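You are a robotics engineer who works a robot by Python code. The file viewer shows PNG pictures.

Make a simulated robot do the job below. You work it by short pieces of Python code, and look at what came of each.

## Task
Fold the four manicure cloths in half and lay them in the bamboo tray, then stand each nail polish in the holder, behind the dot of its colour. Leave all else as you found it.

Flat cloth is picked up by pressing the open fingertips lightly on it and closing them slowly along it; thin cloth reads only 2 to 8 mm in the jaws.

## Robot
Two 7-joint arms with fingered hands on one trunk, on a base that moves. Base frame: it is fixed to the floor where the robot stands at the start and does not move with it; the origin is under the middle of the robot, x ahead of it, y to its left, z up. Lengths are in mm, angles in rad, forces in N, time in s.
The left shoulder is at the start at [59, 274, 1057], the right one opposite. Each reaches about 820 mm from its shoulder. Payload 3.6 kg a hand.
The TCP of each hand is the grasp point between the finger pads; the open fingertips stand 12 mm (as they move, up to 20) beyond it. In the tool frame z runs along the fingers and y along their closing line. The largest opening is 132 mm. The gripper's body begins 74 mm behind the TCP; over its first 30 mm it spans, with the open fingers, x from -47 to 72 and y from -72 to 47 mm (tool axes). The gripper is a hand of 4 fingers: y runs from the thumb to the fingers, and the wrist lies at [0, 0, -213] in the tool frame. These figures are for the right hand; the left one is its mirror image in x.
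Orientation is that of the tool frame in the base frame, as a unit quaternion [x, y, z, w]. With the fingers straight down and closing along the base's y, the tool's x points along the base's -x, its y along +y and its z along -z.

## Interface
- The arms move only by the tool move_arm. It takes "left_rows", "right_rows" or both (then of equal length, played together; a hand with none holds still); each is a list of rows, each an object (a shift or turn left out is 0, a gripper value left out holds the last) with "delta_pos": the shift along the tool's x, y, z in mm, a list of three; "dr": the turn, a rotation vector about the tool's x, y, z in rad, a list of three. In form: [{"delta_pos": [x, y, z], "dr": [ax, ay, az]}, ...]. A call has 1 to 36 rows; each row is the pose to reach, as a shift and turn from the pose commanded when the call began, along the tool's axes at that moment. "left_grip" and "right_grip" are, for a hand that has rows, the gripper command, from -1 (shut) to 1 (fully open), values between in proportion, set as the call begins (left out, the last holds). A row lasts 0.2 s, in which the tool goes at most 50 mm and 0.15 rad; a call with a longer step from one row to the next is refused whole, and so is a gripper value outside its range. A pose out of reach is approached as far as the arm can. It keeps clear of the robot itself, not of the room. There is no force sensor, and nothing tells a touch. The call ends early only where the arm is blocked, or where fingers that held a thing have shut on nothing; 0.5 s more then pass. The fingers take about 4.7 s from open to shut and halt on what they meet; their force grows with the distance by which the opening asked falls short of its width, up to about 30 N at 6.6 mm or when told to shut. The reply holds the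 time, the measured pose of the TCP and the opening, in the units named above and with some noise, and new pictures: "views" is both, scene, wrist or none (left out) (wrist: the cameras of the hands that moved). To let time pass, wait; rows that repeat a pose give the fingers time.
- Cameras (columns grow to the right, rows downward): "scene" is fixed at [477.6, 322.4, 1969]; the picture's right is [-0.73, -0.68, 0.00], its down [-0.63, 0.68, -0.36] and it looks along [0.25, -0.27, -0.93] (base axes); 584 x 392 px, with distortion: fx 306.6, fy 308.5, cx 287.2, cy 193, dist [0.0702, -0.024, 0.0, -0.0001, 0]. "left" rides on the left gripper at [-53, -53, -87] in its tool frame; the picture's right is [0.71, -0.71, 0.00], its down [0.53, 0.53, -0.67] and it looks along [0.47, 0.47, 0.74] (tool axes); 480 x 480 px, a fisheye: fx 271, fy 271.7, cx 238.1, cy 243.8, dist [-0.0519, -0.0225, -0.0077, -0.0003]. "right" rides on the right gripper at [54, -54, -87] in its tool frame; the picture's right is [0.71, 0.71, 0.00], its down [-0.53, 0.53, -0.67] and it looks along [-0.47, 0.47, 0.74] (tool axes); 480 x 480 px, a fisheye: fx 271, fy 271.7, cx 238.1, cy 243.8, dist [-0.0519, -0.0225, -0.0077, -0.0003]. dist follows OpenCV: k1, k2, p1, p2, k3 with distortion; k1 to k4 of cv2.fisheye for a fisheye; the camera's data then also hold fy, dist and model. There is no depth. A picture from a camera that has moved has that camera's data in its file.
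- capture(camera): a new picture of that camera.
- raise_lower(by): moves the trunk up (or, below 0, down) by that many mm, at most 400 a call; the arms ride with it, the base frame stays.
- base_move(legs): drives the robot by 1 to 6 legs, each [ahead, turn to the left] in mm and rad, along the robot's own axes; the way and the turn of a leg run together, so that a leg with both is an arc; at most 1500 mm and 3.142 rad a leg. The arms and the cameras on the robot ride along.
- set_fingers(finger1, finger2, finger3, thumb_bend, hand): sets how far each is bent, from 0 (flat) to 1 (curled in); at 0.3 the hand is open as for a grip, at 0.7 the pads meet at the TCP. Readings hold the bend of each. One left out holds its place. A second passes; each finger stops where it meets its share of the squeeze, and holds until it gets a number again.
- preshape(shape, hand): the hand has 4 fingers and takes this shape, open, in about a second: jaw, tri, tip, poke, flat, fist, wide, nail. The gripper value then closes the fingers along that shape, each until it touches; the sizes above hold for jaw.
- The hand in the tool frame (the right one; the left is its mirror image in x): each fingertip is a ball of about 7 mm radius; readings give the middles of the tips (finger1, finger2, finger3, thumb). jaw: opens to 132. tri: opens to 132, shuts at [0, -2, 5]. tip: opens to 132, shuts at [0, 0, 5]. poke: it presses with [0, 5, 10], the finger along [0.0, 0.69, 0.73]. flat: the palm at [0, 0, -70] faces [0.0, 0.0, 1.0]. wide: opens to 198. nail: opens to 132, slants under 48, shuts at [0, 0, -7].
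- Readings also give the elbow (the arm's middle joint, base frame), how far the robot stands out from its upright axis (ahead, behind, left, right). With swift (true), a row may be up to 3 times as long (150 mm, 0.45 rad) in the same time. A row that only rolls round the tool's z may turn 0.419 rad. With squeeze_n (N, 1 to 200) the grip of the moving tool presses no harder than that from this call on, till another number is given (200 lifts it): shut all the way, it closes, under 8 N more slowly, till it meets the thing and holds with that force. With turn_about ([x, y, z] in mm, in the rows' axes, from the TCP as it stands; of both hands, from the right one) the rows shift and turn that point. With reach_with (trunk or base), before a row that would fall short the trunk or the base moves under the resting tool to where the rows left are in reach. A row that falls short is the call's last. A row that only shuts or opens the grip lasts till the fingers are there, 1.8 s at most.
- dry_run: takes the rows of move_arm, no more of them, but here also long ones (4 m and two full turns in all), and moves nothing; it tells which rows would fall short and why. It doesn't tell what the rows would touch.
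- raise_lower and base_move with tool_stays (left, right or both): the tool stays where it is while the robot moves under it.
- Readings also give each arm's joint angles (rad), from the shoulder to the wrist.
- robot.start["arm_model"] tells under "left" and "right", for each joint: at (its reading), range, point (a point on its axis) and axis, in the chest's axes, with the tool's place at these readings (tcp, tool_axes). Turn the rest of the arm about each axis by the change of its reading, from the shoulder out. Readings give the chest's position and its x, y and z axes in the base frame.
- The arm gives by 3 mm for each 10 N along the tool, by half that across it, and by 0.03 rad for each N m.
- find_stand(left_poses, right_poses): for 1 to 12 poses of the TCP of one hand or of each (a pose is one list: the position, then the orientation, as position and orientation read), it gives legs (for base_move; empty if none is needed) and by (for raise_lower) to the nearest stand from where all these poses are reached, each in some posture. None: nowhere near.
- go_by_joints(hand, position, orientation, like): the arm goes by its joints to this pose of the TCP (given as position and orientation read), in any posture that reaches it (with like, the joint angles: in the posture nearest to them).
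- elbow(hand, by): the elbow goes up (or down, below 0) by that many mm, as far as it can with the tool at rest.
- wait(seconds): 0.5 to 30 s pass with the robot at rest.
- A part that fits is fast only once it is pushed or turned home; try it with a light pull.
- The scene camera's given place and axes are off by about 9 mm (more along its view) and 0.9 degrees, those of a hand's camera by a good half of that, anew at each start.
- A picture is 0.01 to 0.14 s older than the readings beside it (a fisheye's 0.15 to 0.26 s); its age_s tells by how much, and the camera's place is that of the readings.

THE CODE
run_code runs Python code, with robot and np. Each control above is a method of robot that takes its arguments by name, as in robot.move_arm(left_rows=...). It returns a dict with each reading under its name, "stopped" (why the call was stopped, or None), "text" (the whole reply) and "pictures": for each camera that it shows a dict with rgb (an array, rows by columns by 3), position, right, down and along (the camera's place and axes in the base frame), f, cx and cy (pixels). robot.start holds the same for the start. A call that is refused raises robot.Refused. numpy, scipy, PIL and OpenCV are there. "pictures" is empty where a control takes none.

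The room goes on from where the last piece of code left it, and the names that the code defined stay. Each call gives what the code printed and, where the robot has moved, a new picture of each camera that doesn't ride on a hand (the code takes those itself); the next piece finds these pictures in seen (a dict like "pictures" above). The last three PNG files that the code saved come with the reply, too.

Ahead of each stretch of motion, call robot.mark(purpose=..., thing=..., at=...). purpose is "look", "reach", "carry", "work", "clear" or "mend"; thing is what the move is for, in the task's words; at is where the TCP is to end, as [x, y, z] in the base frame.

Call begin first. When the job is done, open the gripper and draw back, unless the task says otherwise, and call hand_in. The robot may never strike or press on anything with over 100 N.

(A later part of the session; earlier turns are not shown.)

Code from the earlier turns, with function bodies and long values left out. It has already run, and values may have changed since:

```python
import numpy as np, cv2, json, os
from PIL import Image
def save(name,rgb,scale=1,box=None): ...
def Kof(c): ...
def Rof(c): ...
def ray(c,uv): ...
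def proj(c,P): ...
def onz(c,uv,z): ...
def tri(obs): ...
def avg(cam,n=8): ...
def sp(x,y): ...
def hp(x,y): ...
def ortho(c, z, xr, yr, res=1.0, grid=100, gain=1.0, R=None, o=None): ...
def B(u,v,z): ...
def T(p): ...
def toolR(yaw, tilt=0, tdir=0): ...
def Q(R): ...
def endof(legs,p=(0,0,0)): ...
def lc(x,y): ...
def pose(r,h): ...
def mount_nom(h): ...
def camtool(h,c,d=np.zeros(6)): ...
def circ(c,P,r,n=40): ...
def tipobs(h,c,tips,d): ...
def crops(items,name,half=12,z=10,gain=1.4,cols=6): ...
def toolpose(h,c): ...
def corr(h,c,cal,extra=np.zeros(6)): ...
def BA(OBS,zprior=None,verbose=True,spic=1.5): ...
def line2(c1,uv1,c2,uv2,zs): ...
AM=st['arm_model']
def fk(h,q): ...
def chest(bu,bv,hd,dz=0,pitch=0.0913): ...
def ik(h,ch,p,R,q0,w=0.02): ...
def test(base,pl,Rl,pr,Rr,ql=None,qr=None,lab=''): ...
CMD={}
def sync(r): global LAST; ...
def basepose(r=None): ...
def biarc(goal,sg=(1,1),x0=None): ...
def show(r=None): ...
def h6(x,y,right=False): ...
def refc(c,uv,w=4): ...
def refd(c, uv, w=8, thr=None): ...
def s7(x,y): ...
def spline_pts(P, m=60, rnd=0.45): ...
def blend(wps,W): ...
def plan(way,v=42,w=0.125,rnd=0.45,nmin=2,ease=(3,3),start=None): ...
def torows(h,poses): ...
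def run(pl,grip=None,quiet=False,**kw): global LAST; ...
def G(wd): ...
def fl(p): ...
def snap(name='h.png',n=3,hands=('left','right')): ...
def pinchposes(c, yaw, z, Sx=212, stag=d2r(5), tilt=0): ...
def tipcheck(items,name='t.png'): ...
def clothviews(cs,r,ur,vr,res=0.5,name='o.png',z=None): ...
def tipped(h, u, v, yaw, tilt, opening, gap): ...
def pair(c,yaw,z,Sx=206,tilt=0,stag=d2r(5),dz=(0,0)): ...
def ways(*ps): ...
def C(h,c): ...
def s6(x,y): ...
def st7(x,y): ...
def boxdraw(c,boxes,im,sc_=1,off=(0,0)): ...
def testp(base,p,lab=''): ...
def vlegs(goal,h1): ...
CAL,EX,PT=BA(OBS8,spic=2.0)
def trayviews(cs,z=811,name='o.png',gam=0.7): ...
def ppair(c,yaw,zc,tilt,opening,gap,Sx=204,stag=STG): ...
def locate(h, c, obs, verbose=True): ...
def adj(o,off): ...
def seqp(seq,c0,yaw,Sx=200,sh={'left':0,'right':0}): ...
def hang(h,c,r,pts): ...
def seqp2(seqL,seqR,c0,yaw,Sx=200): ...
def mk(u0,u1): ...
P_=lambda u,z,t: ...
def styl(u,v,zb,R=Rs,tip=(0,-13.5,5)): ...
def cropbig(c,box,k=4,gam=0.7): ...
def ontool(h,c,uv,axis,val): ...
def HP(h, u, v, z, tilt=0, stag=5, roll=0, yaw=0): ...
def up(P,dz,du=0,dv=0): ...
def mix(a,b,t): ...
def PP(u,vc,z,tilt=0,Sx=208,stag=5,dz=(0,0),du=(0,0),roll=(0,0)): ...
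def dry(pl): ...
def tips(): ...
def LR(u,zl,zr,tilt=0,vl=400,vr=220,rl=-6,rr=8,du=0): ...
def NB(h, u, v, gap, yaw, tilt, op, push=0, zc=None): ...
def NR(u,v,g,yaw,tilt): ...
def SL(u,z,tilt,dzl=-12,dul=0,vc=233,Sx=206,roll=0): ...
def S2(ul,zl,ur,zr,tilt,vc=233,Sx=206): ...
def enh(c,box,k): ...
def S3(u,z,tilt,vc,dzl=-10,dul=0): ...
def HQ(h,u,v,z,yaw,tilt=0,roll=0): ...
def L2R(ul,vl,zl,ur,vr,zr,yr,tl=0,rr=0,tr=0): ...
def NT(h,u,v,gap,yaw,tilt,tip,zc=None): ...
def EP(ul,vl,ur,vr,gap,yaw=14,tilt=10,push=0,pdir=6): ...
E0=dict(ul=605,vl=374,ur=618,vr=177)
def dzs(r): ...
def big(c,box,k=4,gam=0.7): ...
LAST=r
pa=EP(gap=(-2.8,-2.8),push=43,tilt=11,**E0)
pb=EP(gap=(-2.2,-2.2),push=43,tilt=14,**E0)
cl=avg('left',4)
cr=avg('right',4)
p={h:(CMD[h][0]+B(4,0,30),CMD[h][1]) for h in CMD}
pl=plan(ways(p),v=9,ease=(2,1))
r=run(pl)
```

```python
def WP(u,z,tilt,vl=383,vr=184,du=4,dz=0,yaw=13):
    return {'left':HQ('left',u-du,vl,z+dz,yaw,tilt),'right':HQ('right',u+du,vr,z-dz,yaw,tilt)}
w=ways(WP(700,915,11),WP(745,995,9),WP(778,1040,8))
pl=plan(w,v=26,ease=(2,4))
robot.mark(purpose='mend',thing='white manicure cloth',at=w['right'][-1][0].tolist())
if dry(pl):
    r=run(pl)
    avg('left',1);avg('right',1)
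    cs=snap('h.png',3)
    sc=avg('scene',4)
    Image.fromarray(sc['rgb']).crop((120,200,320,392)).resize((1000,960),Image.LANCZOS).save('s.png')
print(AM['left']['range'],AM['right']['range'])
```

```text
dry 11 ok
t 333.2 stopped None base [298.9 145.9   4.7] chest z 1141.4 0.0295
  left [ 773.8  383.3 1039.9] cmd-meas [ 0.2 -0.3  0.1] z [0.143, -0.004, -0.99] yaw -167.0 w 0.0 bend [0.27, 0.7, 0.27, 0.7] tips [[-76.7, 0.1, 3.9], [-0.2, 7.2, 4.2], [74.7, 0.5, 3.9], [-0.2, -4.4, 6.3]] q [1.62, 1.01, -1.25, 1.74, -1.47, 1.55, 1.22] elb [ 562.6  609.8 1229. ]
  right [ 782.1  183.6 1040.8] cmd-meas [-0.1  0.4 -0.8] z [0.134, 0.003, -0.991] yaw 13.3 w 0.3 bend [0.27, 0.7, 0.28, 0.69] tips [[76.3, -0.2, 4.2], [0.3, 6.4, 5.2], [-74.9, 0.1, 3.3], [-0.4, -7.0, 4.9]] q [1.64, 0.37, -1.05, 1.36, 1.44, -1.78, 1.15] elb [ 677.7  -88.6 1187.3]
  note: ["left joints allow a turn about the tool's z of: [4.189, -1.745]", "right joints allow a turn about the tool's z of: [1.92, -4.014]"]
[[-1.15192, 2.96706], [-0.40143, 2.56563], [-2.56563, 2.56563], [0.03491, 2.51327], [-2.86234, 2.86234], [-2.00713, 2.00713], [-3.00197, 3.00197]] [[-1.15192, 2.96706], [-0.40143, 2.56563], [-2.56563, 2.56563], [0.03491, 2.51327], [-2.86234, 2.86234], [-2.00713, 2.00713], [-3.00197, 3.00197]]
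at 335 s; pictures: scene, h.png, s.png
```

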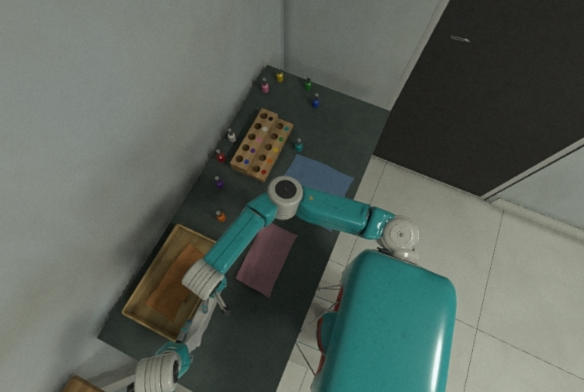

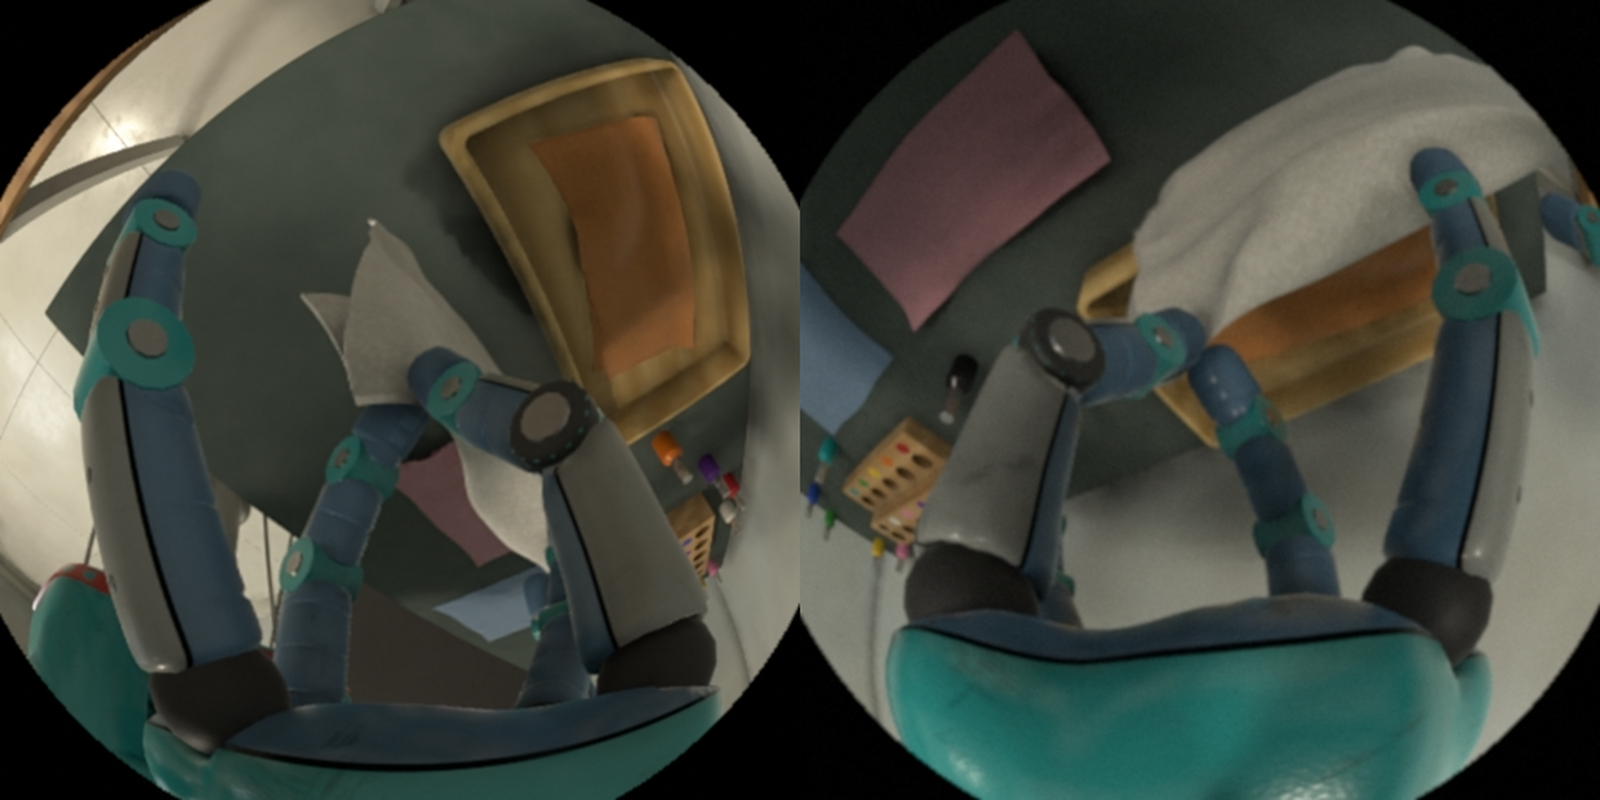

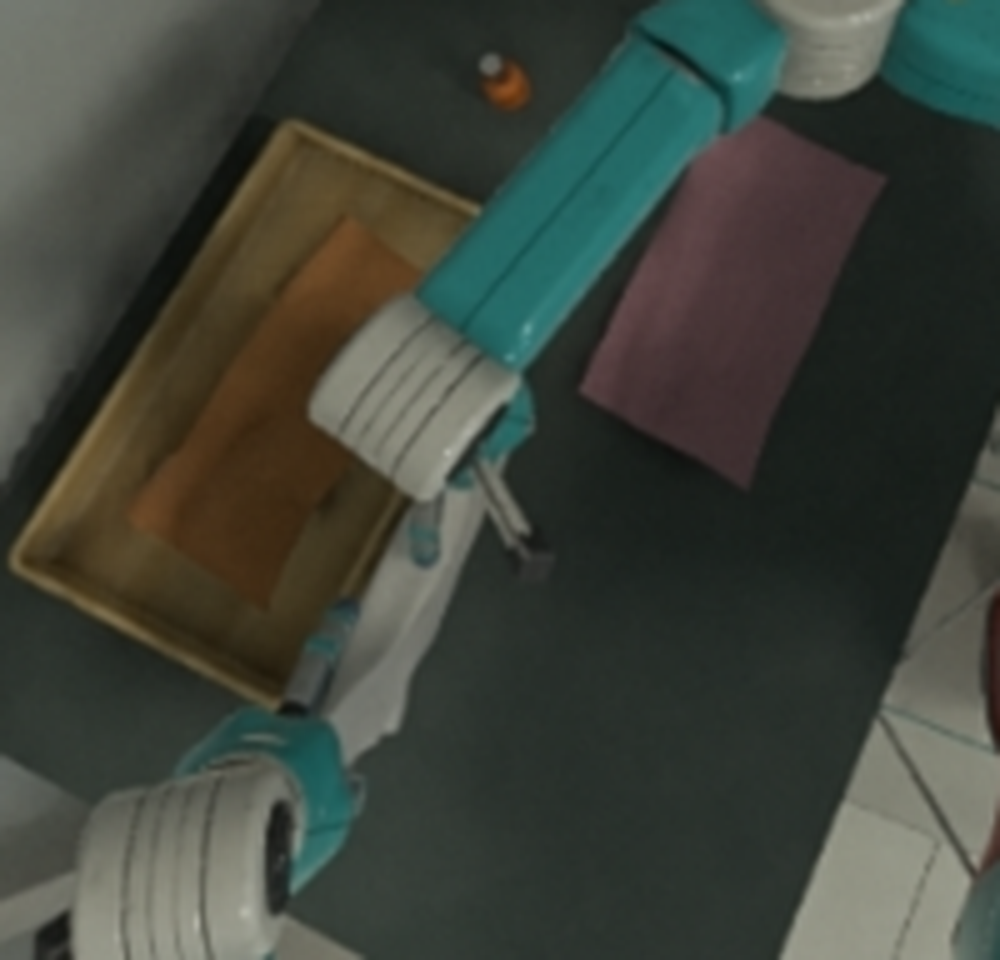

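```python
cl=corr('left',cs[0],CAL)
for z in (805,820,835,850):
    print(z,T(onz(cl,h6(372,220,0),z)), T(onz(corr('right',cs[1],CAL),h6(1410,47,1),z)))
```

```text
805 [[771.8 372.9 805. ]] [[782.9 390.7 805. ]]
820 [[773.  376.4 820. ]] [[779.6 382.6 820. ]]
835 [[774.1 379.9 835. ]] [[776.2 374.5 835. ]]
850 [[775.2 383.5 850. ]] [[772.9 366.4 850. ]]
at 335 s; pictures: none, as the robot has not moved
```

```python
kw=dict(vl=385,vr=184,du=3)
w=ways(WP(806,1024,8,**kw),WP(770,980,5,**kw),WP(690,905,0,**kw),WP(615,858,-6,**kw),WP(580,850,-8,**kw))
pl=plan(w,v=20,ease=(2,3),rnd=0.35)
robot.mark(purpose='mend',thing='white manicure cloth',at=w['right'][-1][0].tolist())
if dry(pl):
    r=run(pl)
    avg('left',1);avg('right',1)
    cs=snap('h.png',3)
    sc=avg('scene',4)
    Image.fromarray(sc['rgb']).crop((120,200,320,392)).resize((1000,960),Image.LANCZOS).save('s.png')
    clothviews([('left',cs[0]),('right',cs[1])],LAST,(500,860),(110,440),0.45,'o.png')
```

```text
dry 18 ok
t 338.9 stopped None base [298.9 145.9   4.7] chest z 1136.2 0.0312
  left [576.8 385.4 849.8] cmd-meas [ 0.2 -0.4  0.2] z [-0.143, -0.002, -0.99] yaw -167.1 w 0.0 bend [0.27, 0.7, 0.27, 0.7] tips [[-76.7, 0.1, 3.9], [-0.2, 7.2, 4.2], [74.7, 0.5, 3.9], [-0.2, -4.4, 6.3]] q [1.27, 1.1, -1.46, 2.3, -1.66, 1.35, 1.59] elb [ 531.4  655.1 1137.9]
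  right [582.1 183.6 852.3] cmd-meas [ 0.9  0.4 -2.3] z [-0.144, -0.001, -0.99] yaw 13.2 w 0.3 bend [0.27, 0.7, 0.28, 0.69] tips [[76.3, -0.2, 4.2], [0.3, 6.4, 5.2], [-74.9, 0.1, 3.3], [-0.4, -7.0, 4.9]] q [1.24, 0.27, -1.24, 1.85, 1.38, -1.64, 1.62] elb [ 660.5 -101.  1043. ]
  note: ["left joints allow a turn about the tool's z of: [4.538, -1.396]", "right joints allow a turn about the tool's z of: [1.396, -4.538]"]
at 339 s; pictures: scene, h.png, s.png, o.png
```

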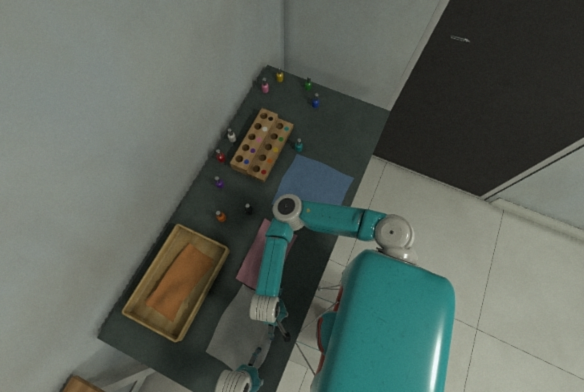

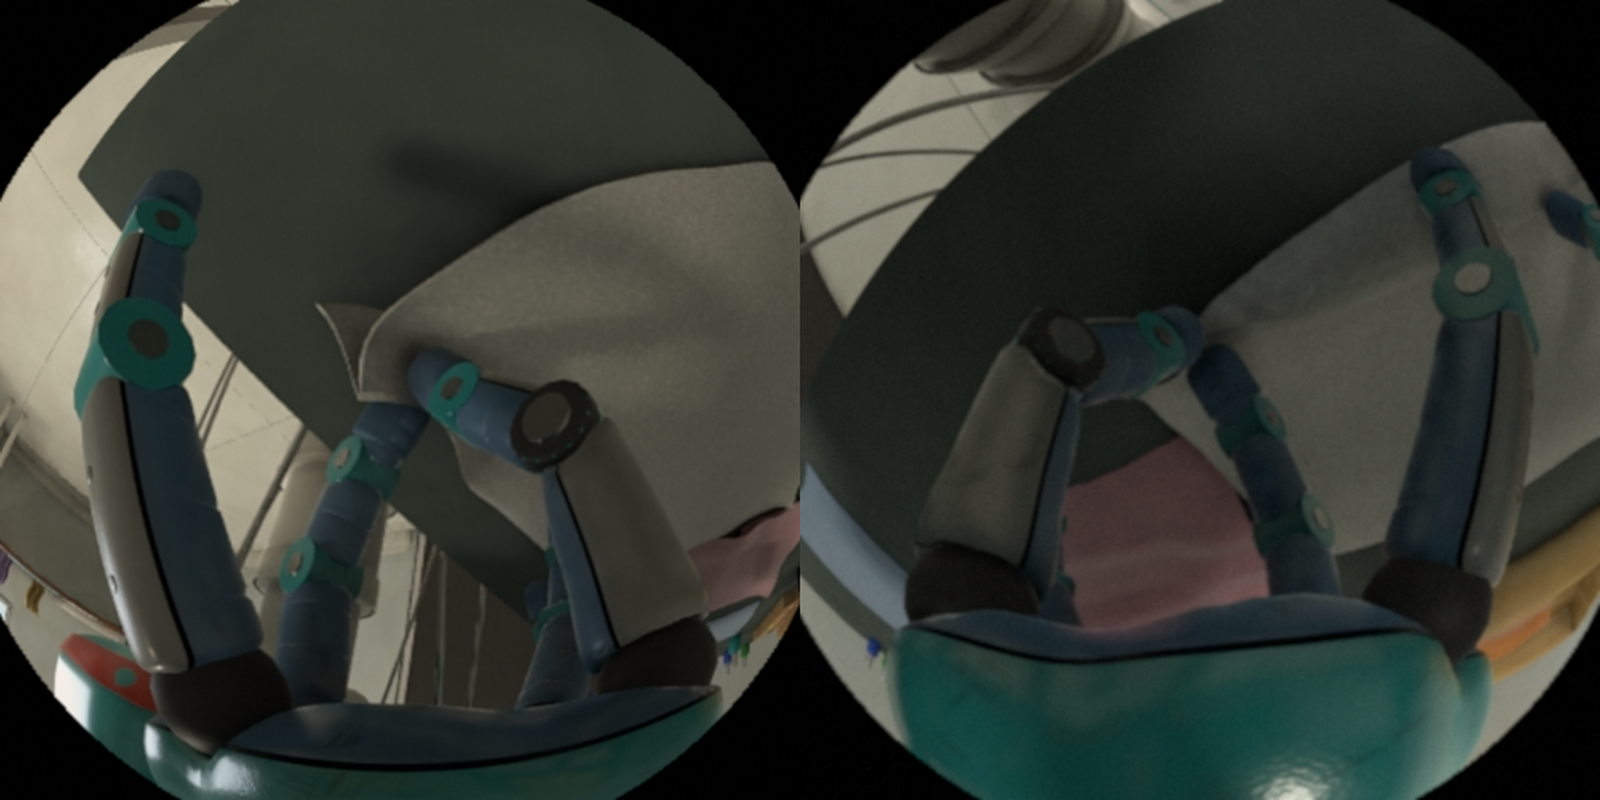

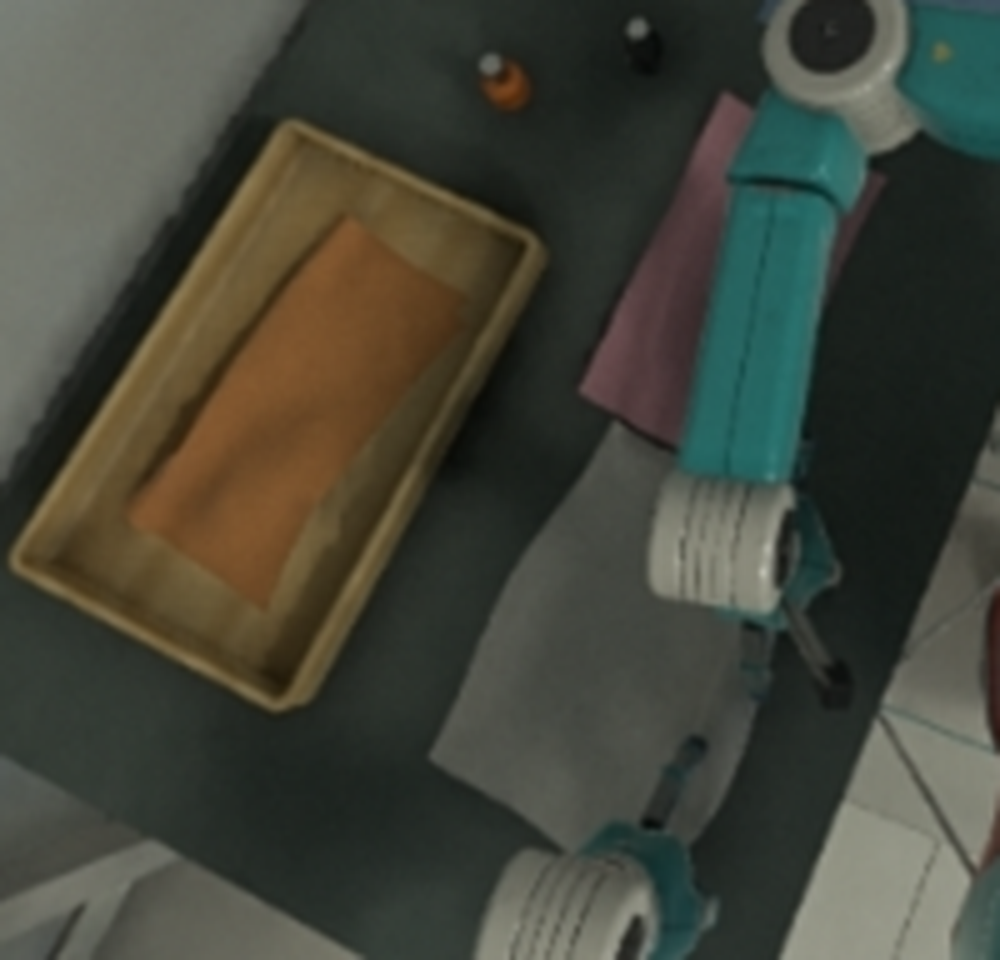

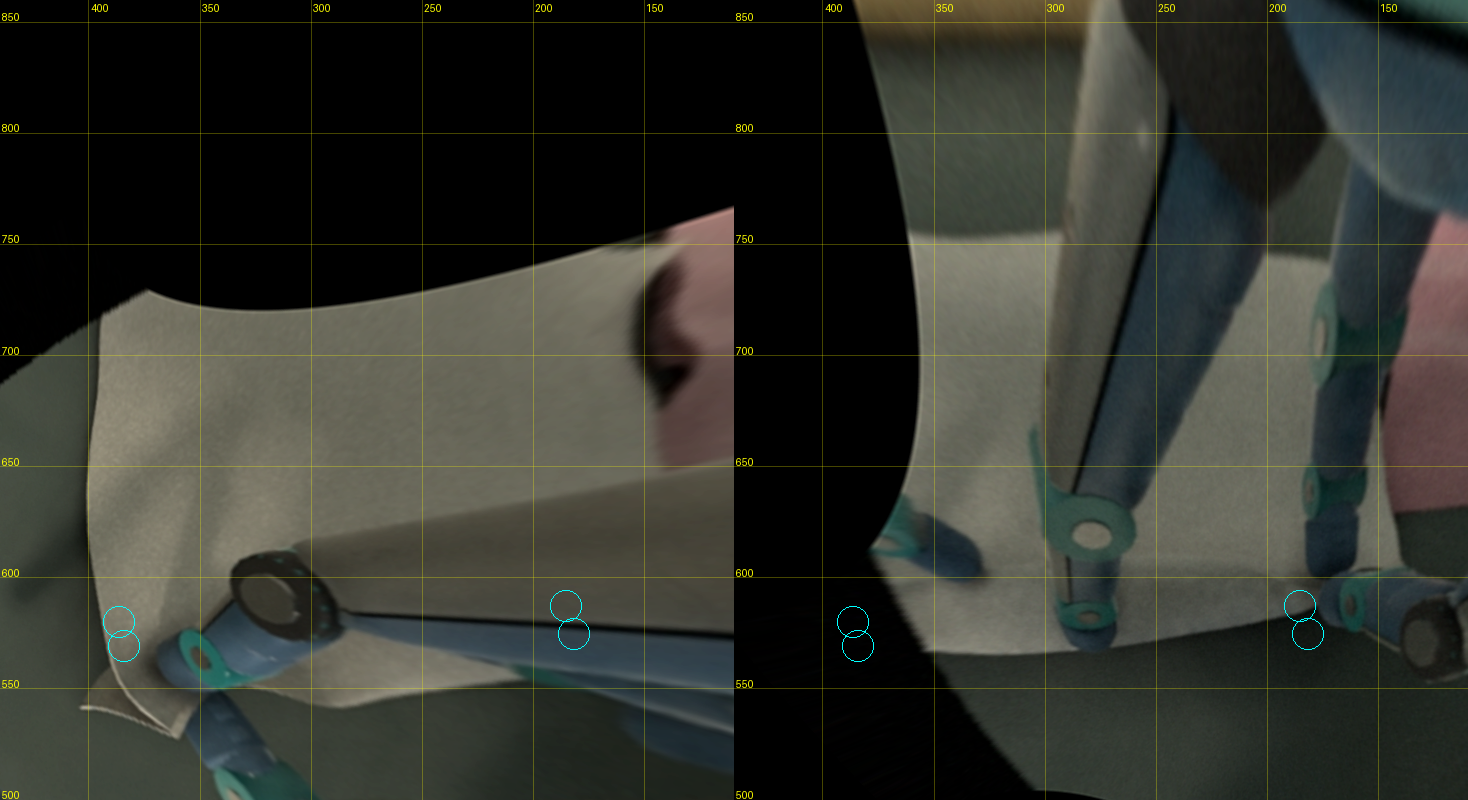

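```python
def WP2(u,z,tilt,du=0,dz=0): return WP(u,z,tilt,vl=390,vr=190,du=du,dz=dz)
w=ways(WP(630,905,-3,vl=386,vr=185,du=3),WP2(720,985,4,2,4),WP2(770,1012,7,0,6),WP2(808,1008,8,0,7))
pl=plan(w,v=26,ease=(2,5),rnd=0.45)
if dry(pl):
    r=run(pl,quiet=True)
    avg('left',1);avg('right',1)
    cs=snap('h.png',3)
    sc=avg('scene',4)
    Image.fromarray(sc['rgb']).crop((120,200,320,392)).resize((1000,960),Image.LANCZOS).save('s.png')
```

```text
dry 14 ok
  note: ["left joints allow a turn about the tool's z of: [4.014, -1.92]", "right joints allow a turn about the tool's z of: [2.094, -4.014]"]
at 343 s; pictures: scene, h.png, s.png
```

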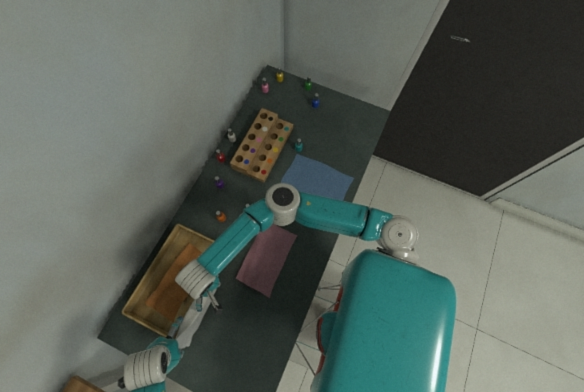

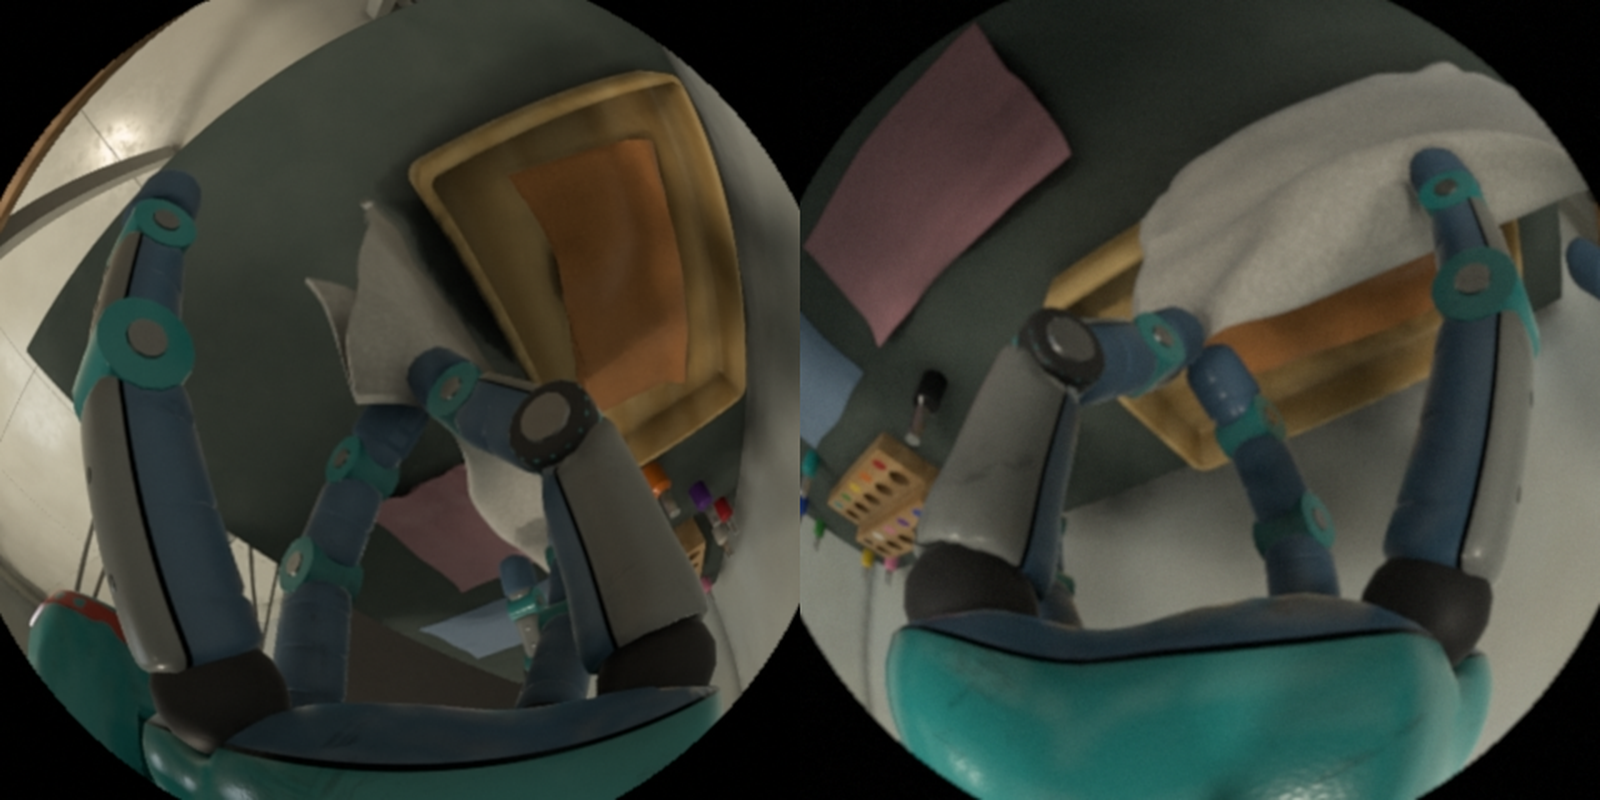

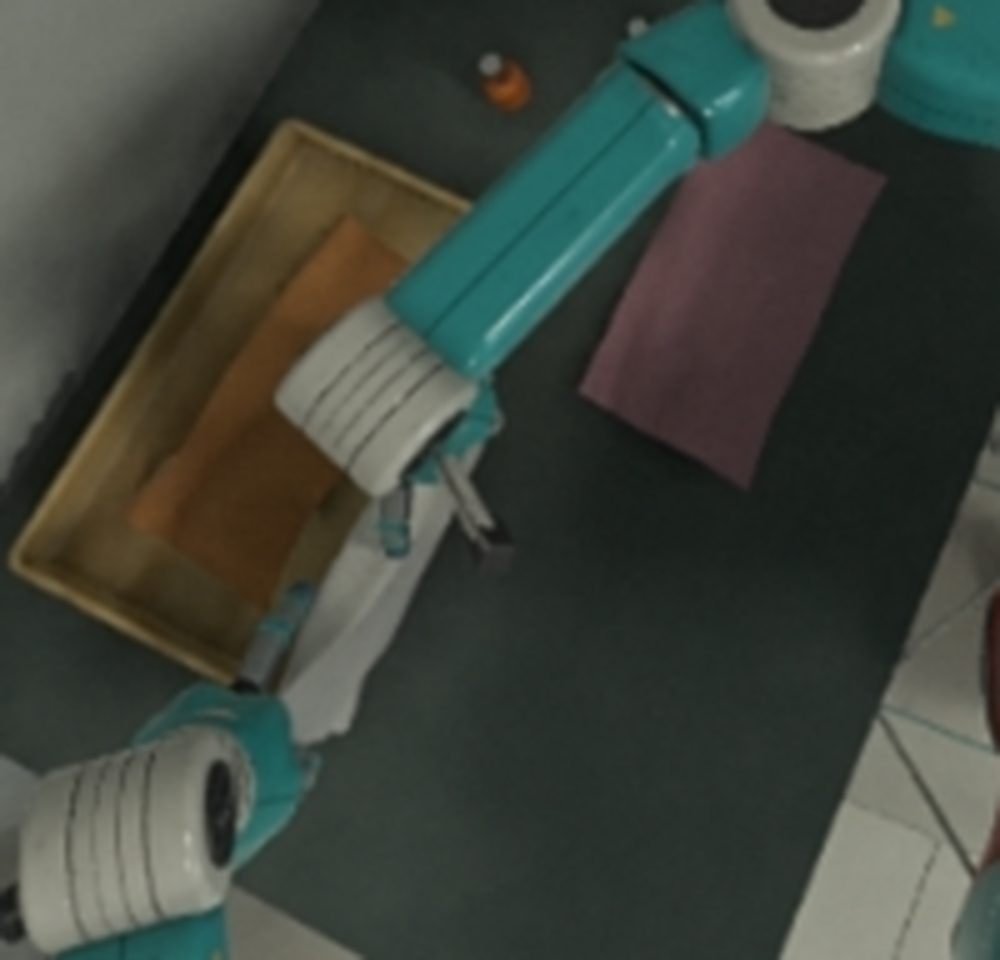

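```python
cl=avg('left',6);cr=avg('right',6)
a=big(cl,(170,90,330,250),5);b=big(cr,(190,10,480,170),5)
Image.fromarray(a).save('c.png');Image.fromarray(b).save('c2.png')
for z in (805,820,835,850):
    print(z,T(onz(C('left',cl),h6(368,203,0),z)), T(onz(C('right',cr),h6(1447,63,1),z)),T(onz(C('right',cr),h6(1192,157,1),z)))
```

```text
805 [[810.8 397.2 805. ]] [[818.3 402.6 805. ]] [[818.5 198.2 805. ]]
820 [[811.8 400.1 820. ]] [[814.  393.1 820. ]] [[814.2 199.7 820. ]]
835 [[812.7 403.  835. ]] [[809.7 383.6 835. ]] [[810.  201.3 835. ]]
850 [[813.7 405.9 850. ]] [[805.5 374.1 850. ]] [[805.7 202.9 850. ]]
at 343 s; pictures: c.png, c2.png
```

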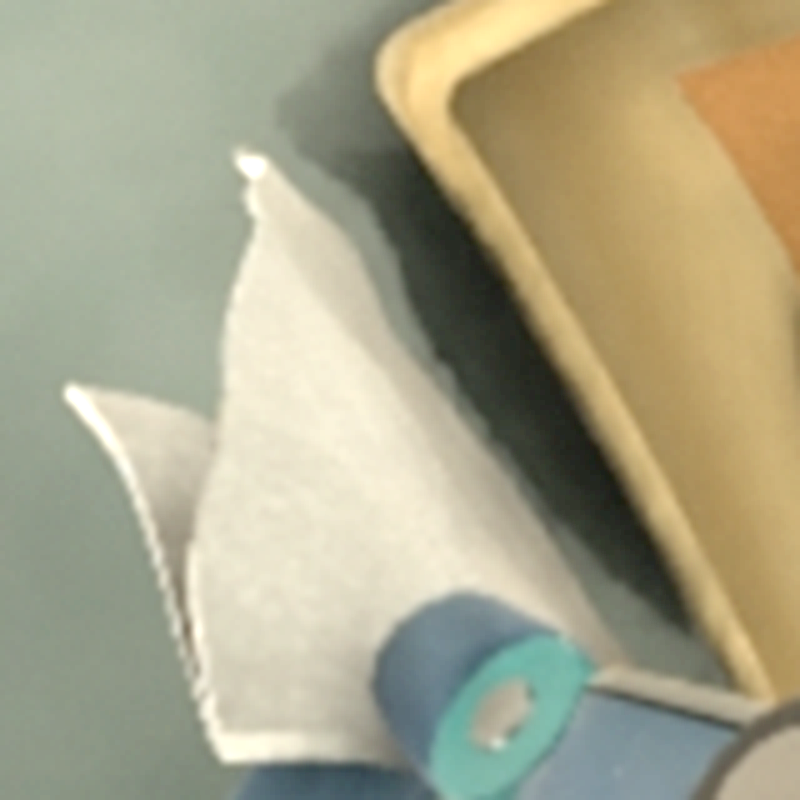

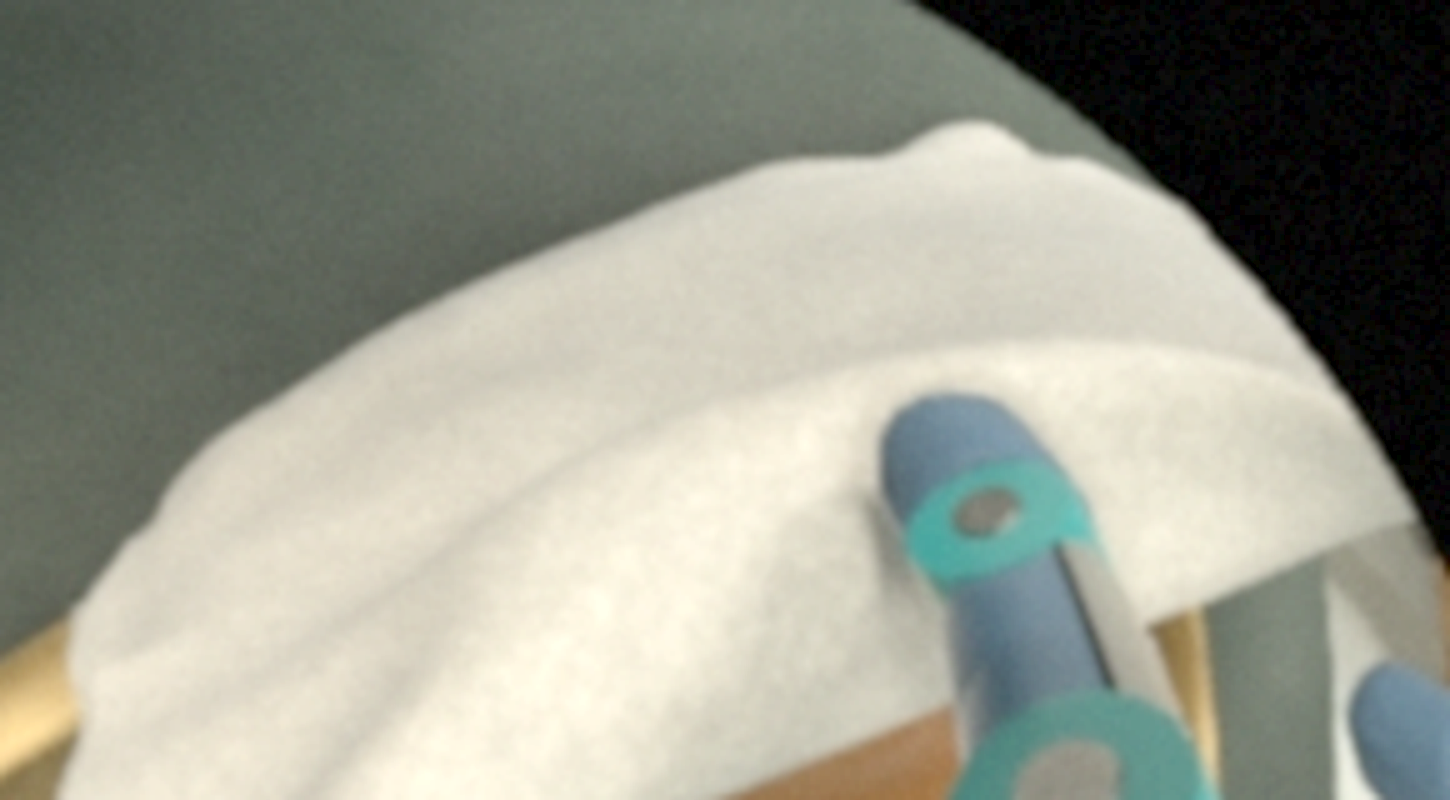

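```python
w=ways(WP2(803,985,7,0,7),WP2(772,945,4,1,6),WP2(712,888,0,4,3),WP2(665,858,-3,6,1),WP2(636,850,-4,6,0))
pl=plan(w,v=18,ease=(2,3),rnd=0.4)
if dry(pl):
    r=run(pl)
    avg('left',1);avg('right',1)
    cs=snap('h.png',3)
    sc=avg('scene',4)
    Image.fromarray(sc['rgb']).crop((120,200,320,392)).resize((1000,960),Image.LANCZOS).save('s.png')
    clothviews([('left',cs[0]),('right',cs[1])],LAST,(520,860),(110,440),0.45,'o.png')
```

```text
dry 16 ok
t 347.0 stopped None base [298.9 145.9   4.7] chest z 1140.2 0.03
  left [629.7 390.9 849.7] cmd-meas [ 0.3 -0.9  0.3] z [-0.071, 0.003, -0.997] yaw -167.1 w 0.0 bend [0.27, 0.7, 0.27, 0.7] tips [[-76.7, 0.1, 3.9], [-0.2, 7.2, 4.2], [74.7, 0.5, 3.9], [-0.2, -4.4, 6.3]] q [1.28, 1.07, -1.44, 2.15, -1.69, 1.34, 1.49] elb [ 537.8  648.7 1141.1]
  right [641.  190.2 851.1] cmd-meas [ 1.  -0.2 -1.1] z [-0.076, 0.003, -0.997] yaw 13.2 w 0.0 bend [0.27, 0.71, 0.28, 0.69] tips [[76.3, -0.2, 4.2], [-0.4, 3.7, 5.0], [-74.9, 0.1, 3.3], [-0.2, -8.6, 4.9]] q [1.27, 0.28, -1.23, 1.7, 1.32, -1.63, 1.47] elb [ 662.8  -99.6 1055. ]
  note: ["left joints allow a turn about the tool's z of: [4.363, -1.571]", "right joints allow a turn about the tool's z of: [1.571, -4.363]"]
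at 347 s; pictures: scene, h.png, s.png, o.png
```

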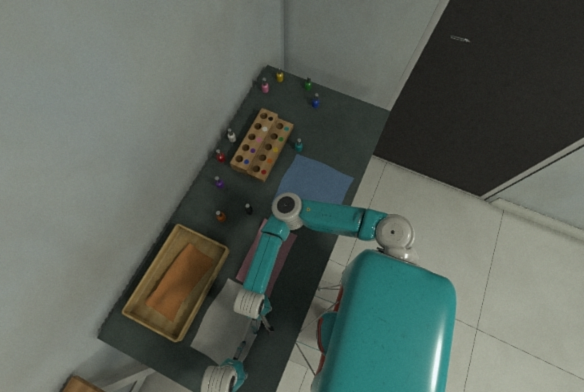

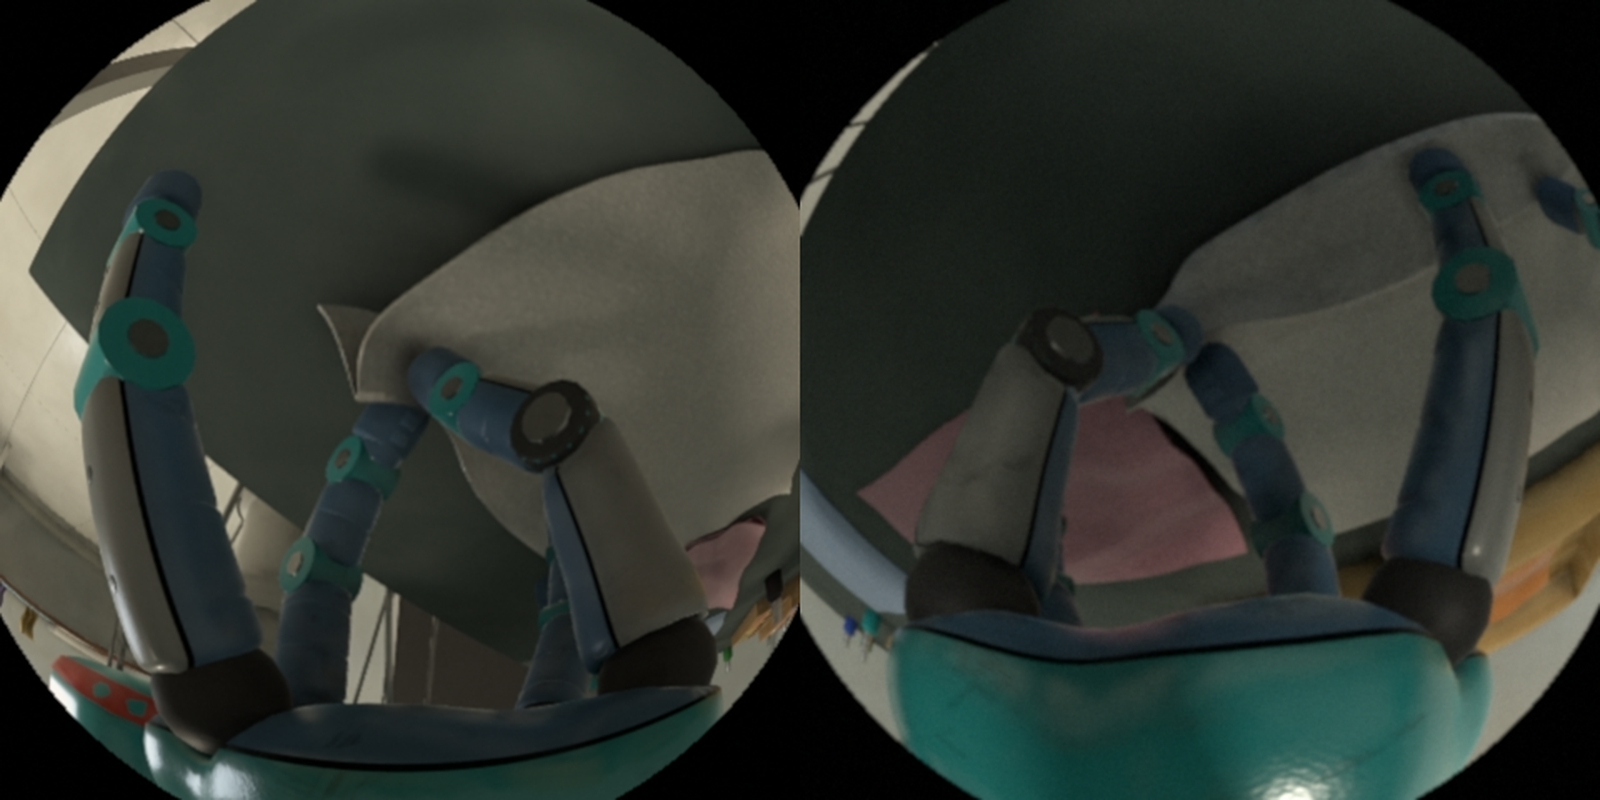

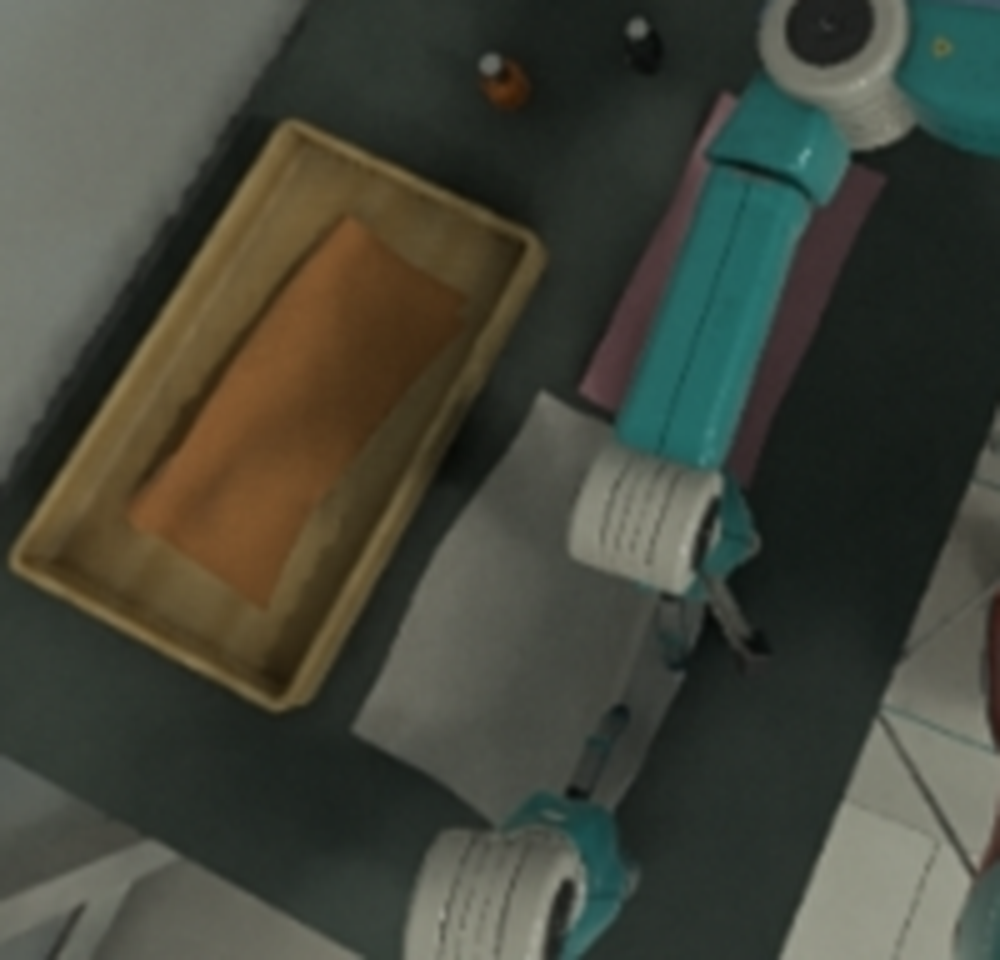

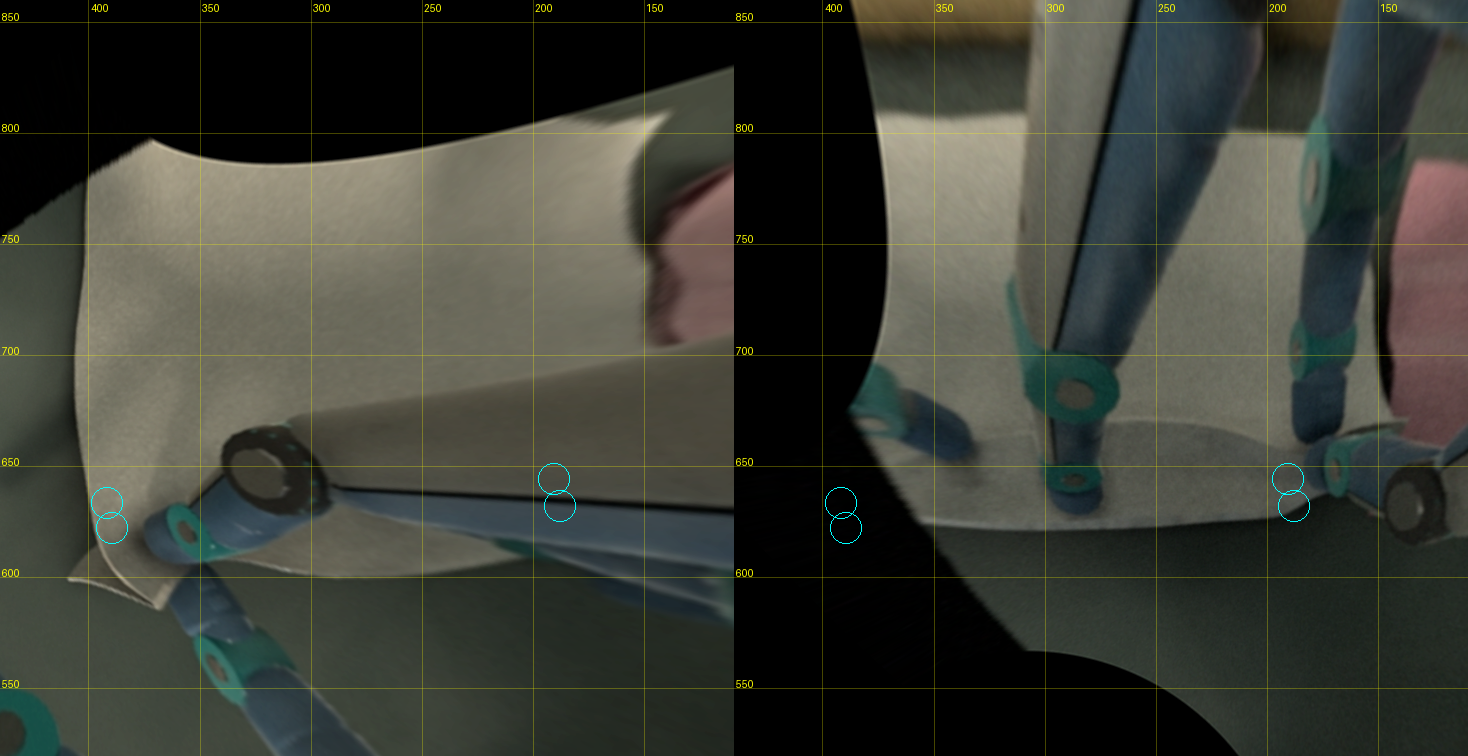

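```python
def EQ(ul,vl,ur,vr,gap,op,yaw=13,tilt=4):
    g=gap if isinstance(gap,(tuple,list)) else (gap,gap)
    return {'left':NT('left',ul,vl,g[0],yaw,tilt,[0,op/2+7,5]),'right':NT('right',ur,vr,g[1],yaw,tilt,[0,-op/2-7,5])}
w=ways(EQ(636,389,647,188,14,0,tilt=0),EQ(644,389,655,188,3,0),EQ(645,389,656,188,(-2.0,-2.0),0))
pl=plan(w,v=8,ease=(2,3))
r=run(pl,quiet=True);print(dzs(r))
# open while the hand rises as the near tip moves out
p0=EQ(645,389,656,188,(-2.0,-2.0),0);p1=EQ(620,383,631,182,(-2.2,-2.4),50)
pl={h:[(p0[h][0]+(p1[h][0]-p0[h][0])*k/7,p1[h][1]) for k in range(1,8)]+[p1[h]] for h in p0}
r=run(pl,grip=G(50));print(dzs(r))
avg('left',1);avg('right',1)
cs=snap('h.png',3)
clothviews([('left',cs[0]),('right',cs[1])],LAST,(520,860),(110,440),0.45,'o.png')
```

```text
note: ["left joints allow a turn about the tool's z of: [4.712, -1.92]", "right joints allow a turn about the tool's z of: [1.92, -4.538]"]
{'left': 1.42, 'right': 5.02}
t 351.9 stopped None base [298.9 145.9   4.7] chest z 1140.0 0.0298
  left [649.8 390.7 816.1] cmd-meas [ 0.9 -0.6 -0.1] z [0.064, 0.019, -0.998] yaw -167.2 w 26.9 bend [0.11, 0.64, 0.11, 0.61] tips [[-90.6, 0.4, -4.8], [-0.4, 17.4, 4.6], [91.5, -0.4, -5.2], [-0.3, -21.7, 5.3]] q [1.22, 1.03, -1.48, 2.14, -1.92, 1.29, 1.56] elb [ 539.   645.2 1119. ]
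  right [661.1 189.5 814.6] cmd-meas [ 0.6 -0.4 -2.4] z [0.058, 0.014, -0.998] yaw 13.2 w 50.6 bend [0.06, 0.55, 0.05, 0.54] tips [[95.1, 0.5, -10.1], [-0.3, 32.6, 5.6], [-95.6, -0.2, -9.2], [0.9, -32.3, 4.8]] q [1.24, 0.28, -1.32, 1.69, 1.15, -1.55, 1.47] elb [ 659.  -102.6 1043.1]
  note: ["left joints allow a turn about the tool's z of: [4.712, -1.745]", "right joints allow a turn about the tool's z of: [1.92, -4.538]"]
{'left': 0.08, 'right': 2.38}
at 352 s; pictures: scene, h.png, o.png
```

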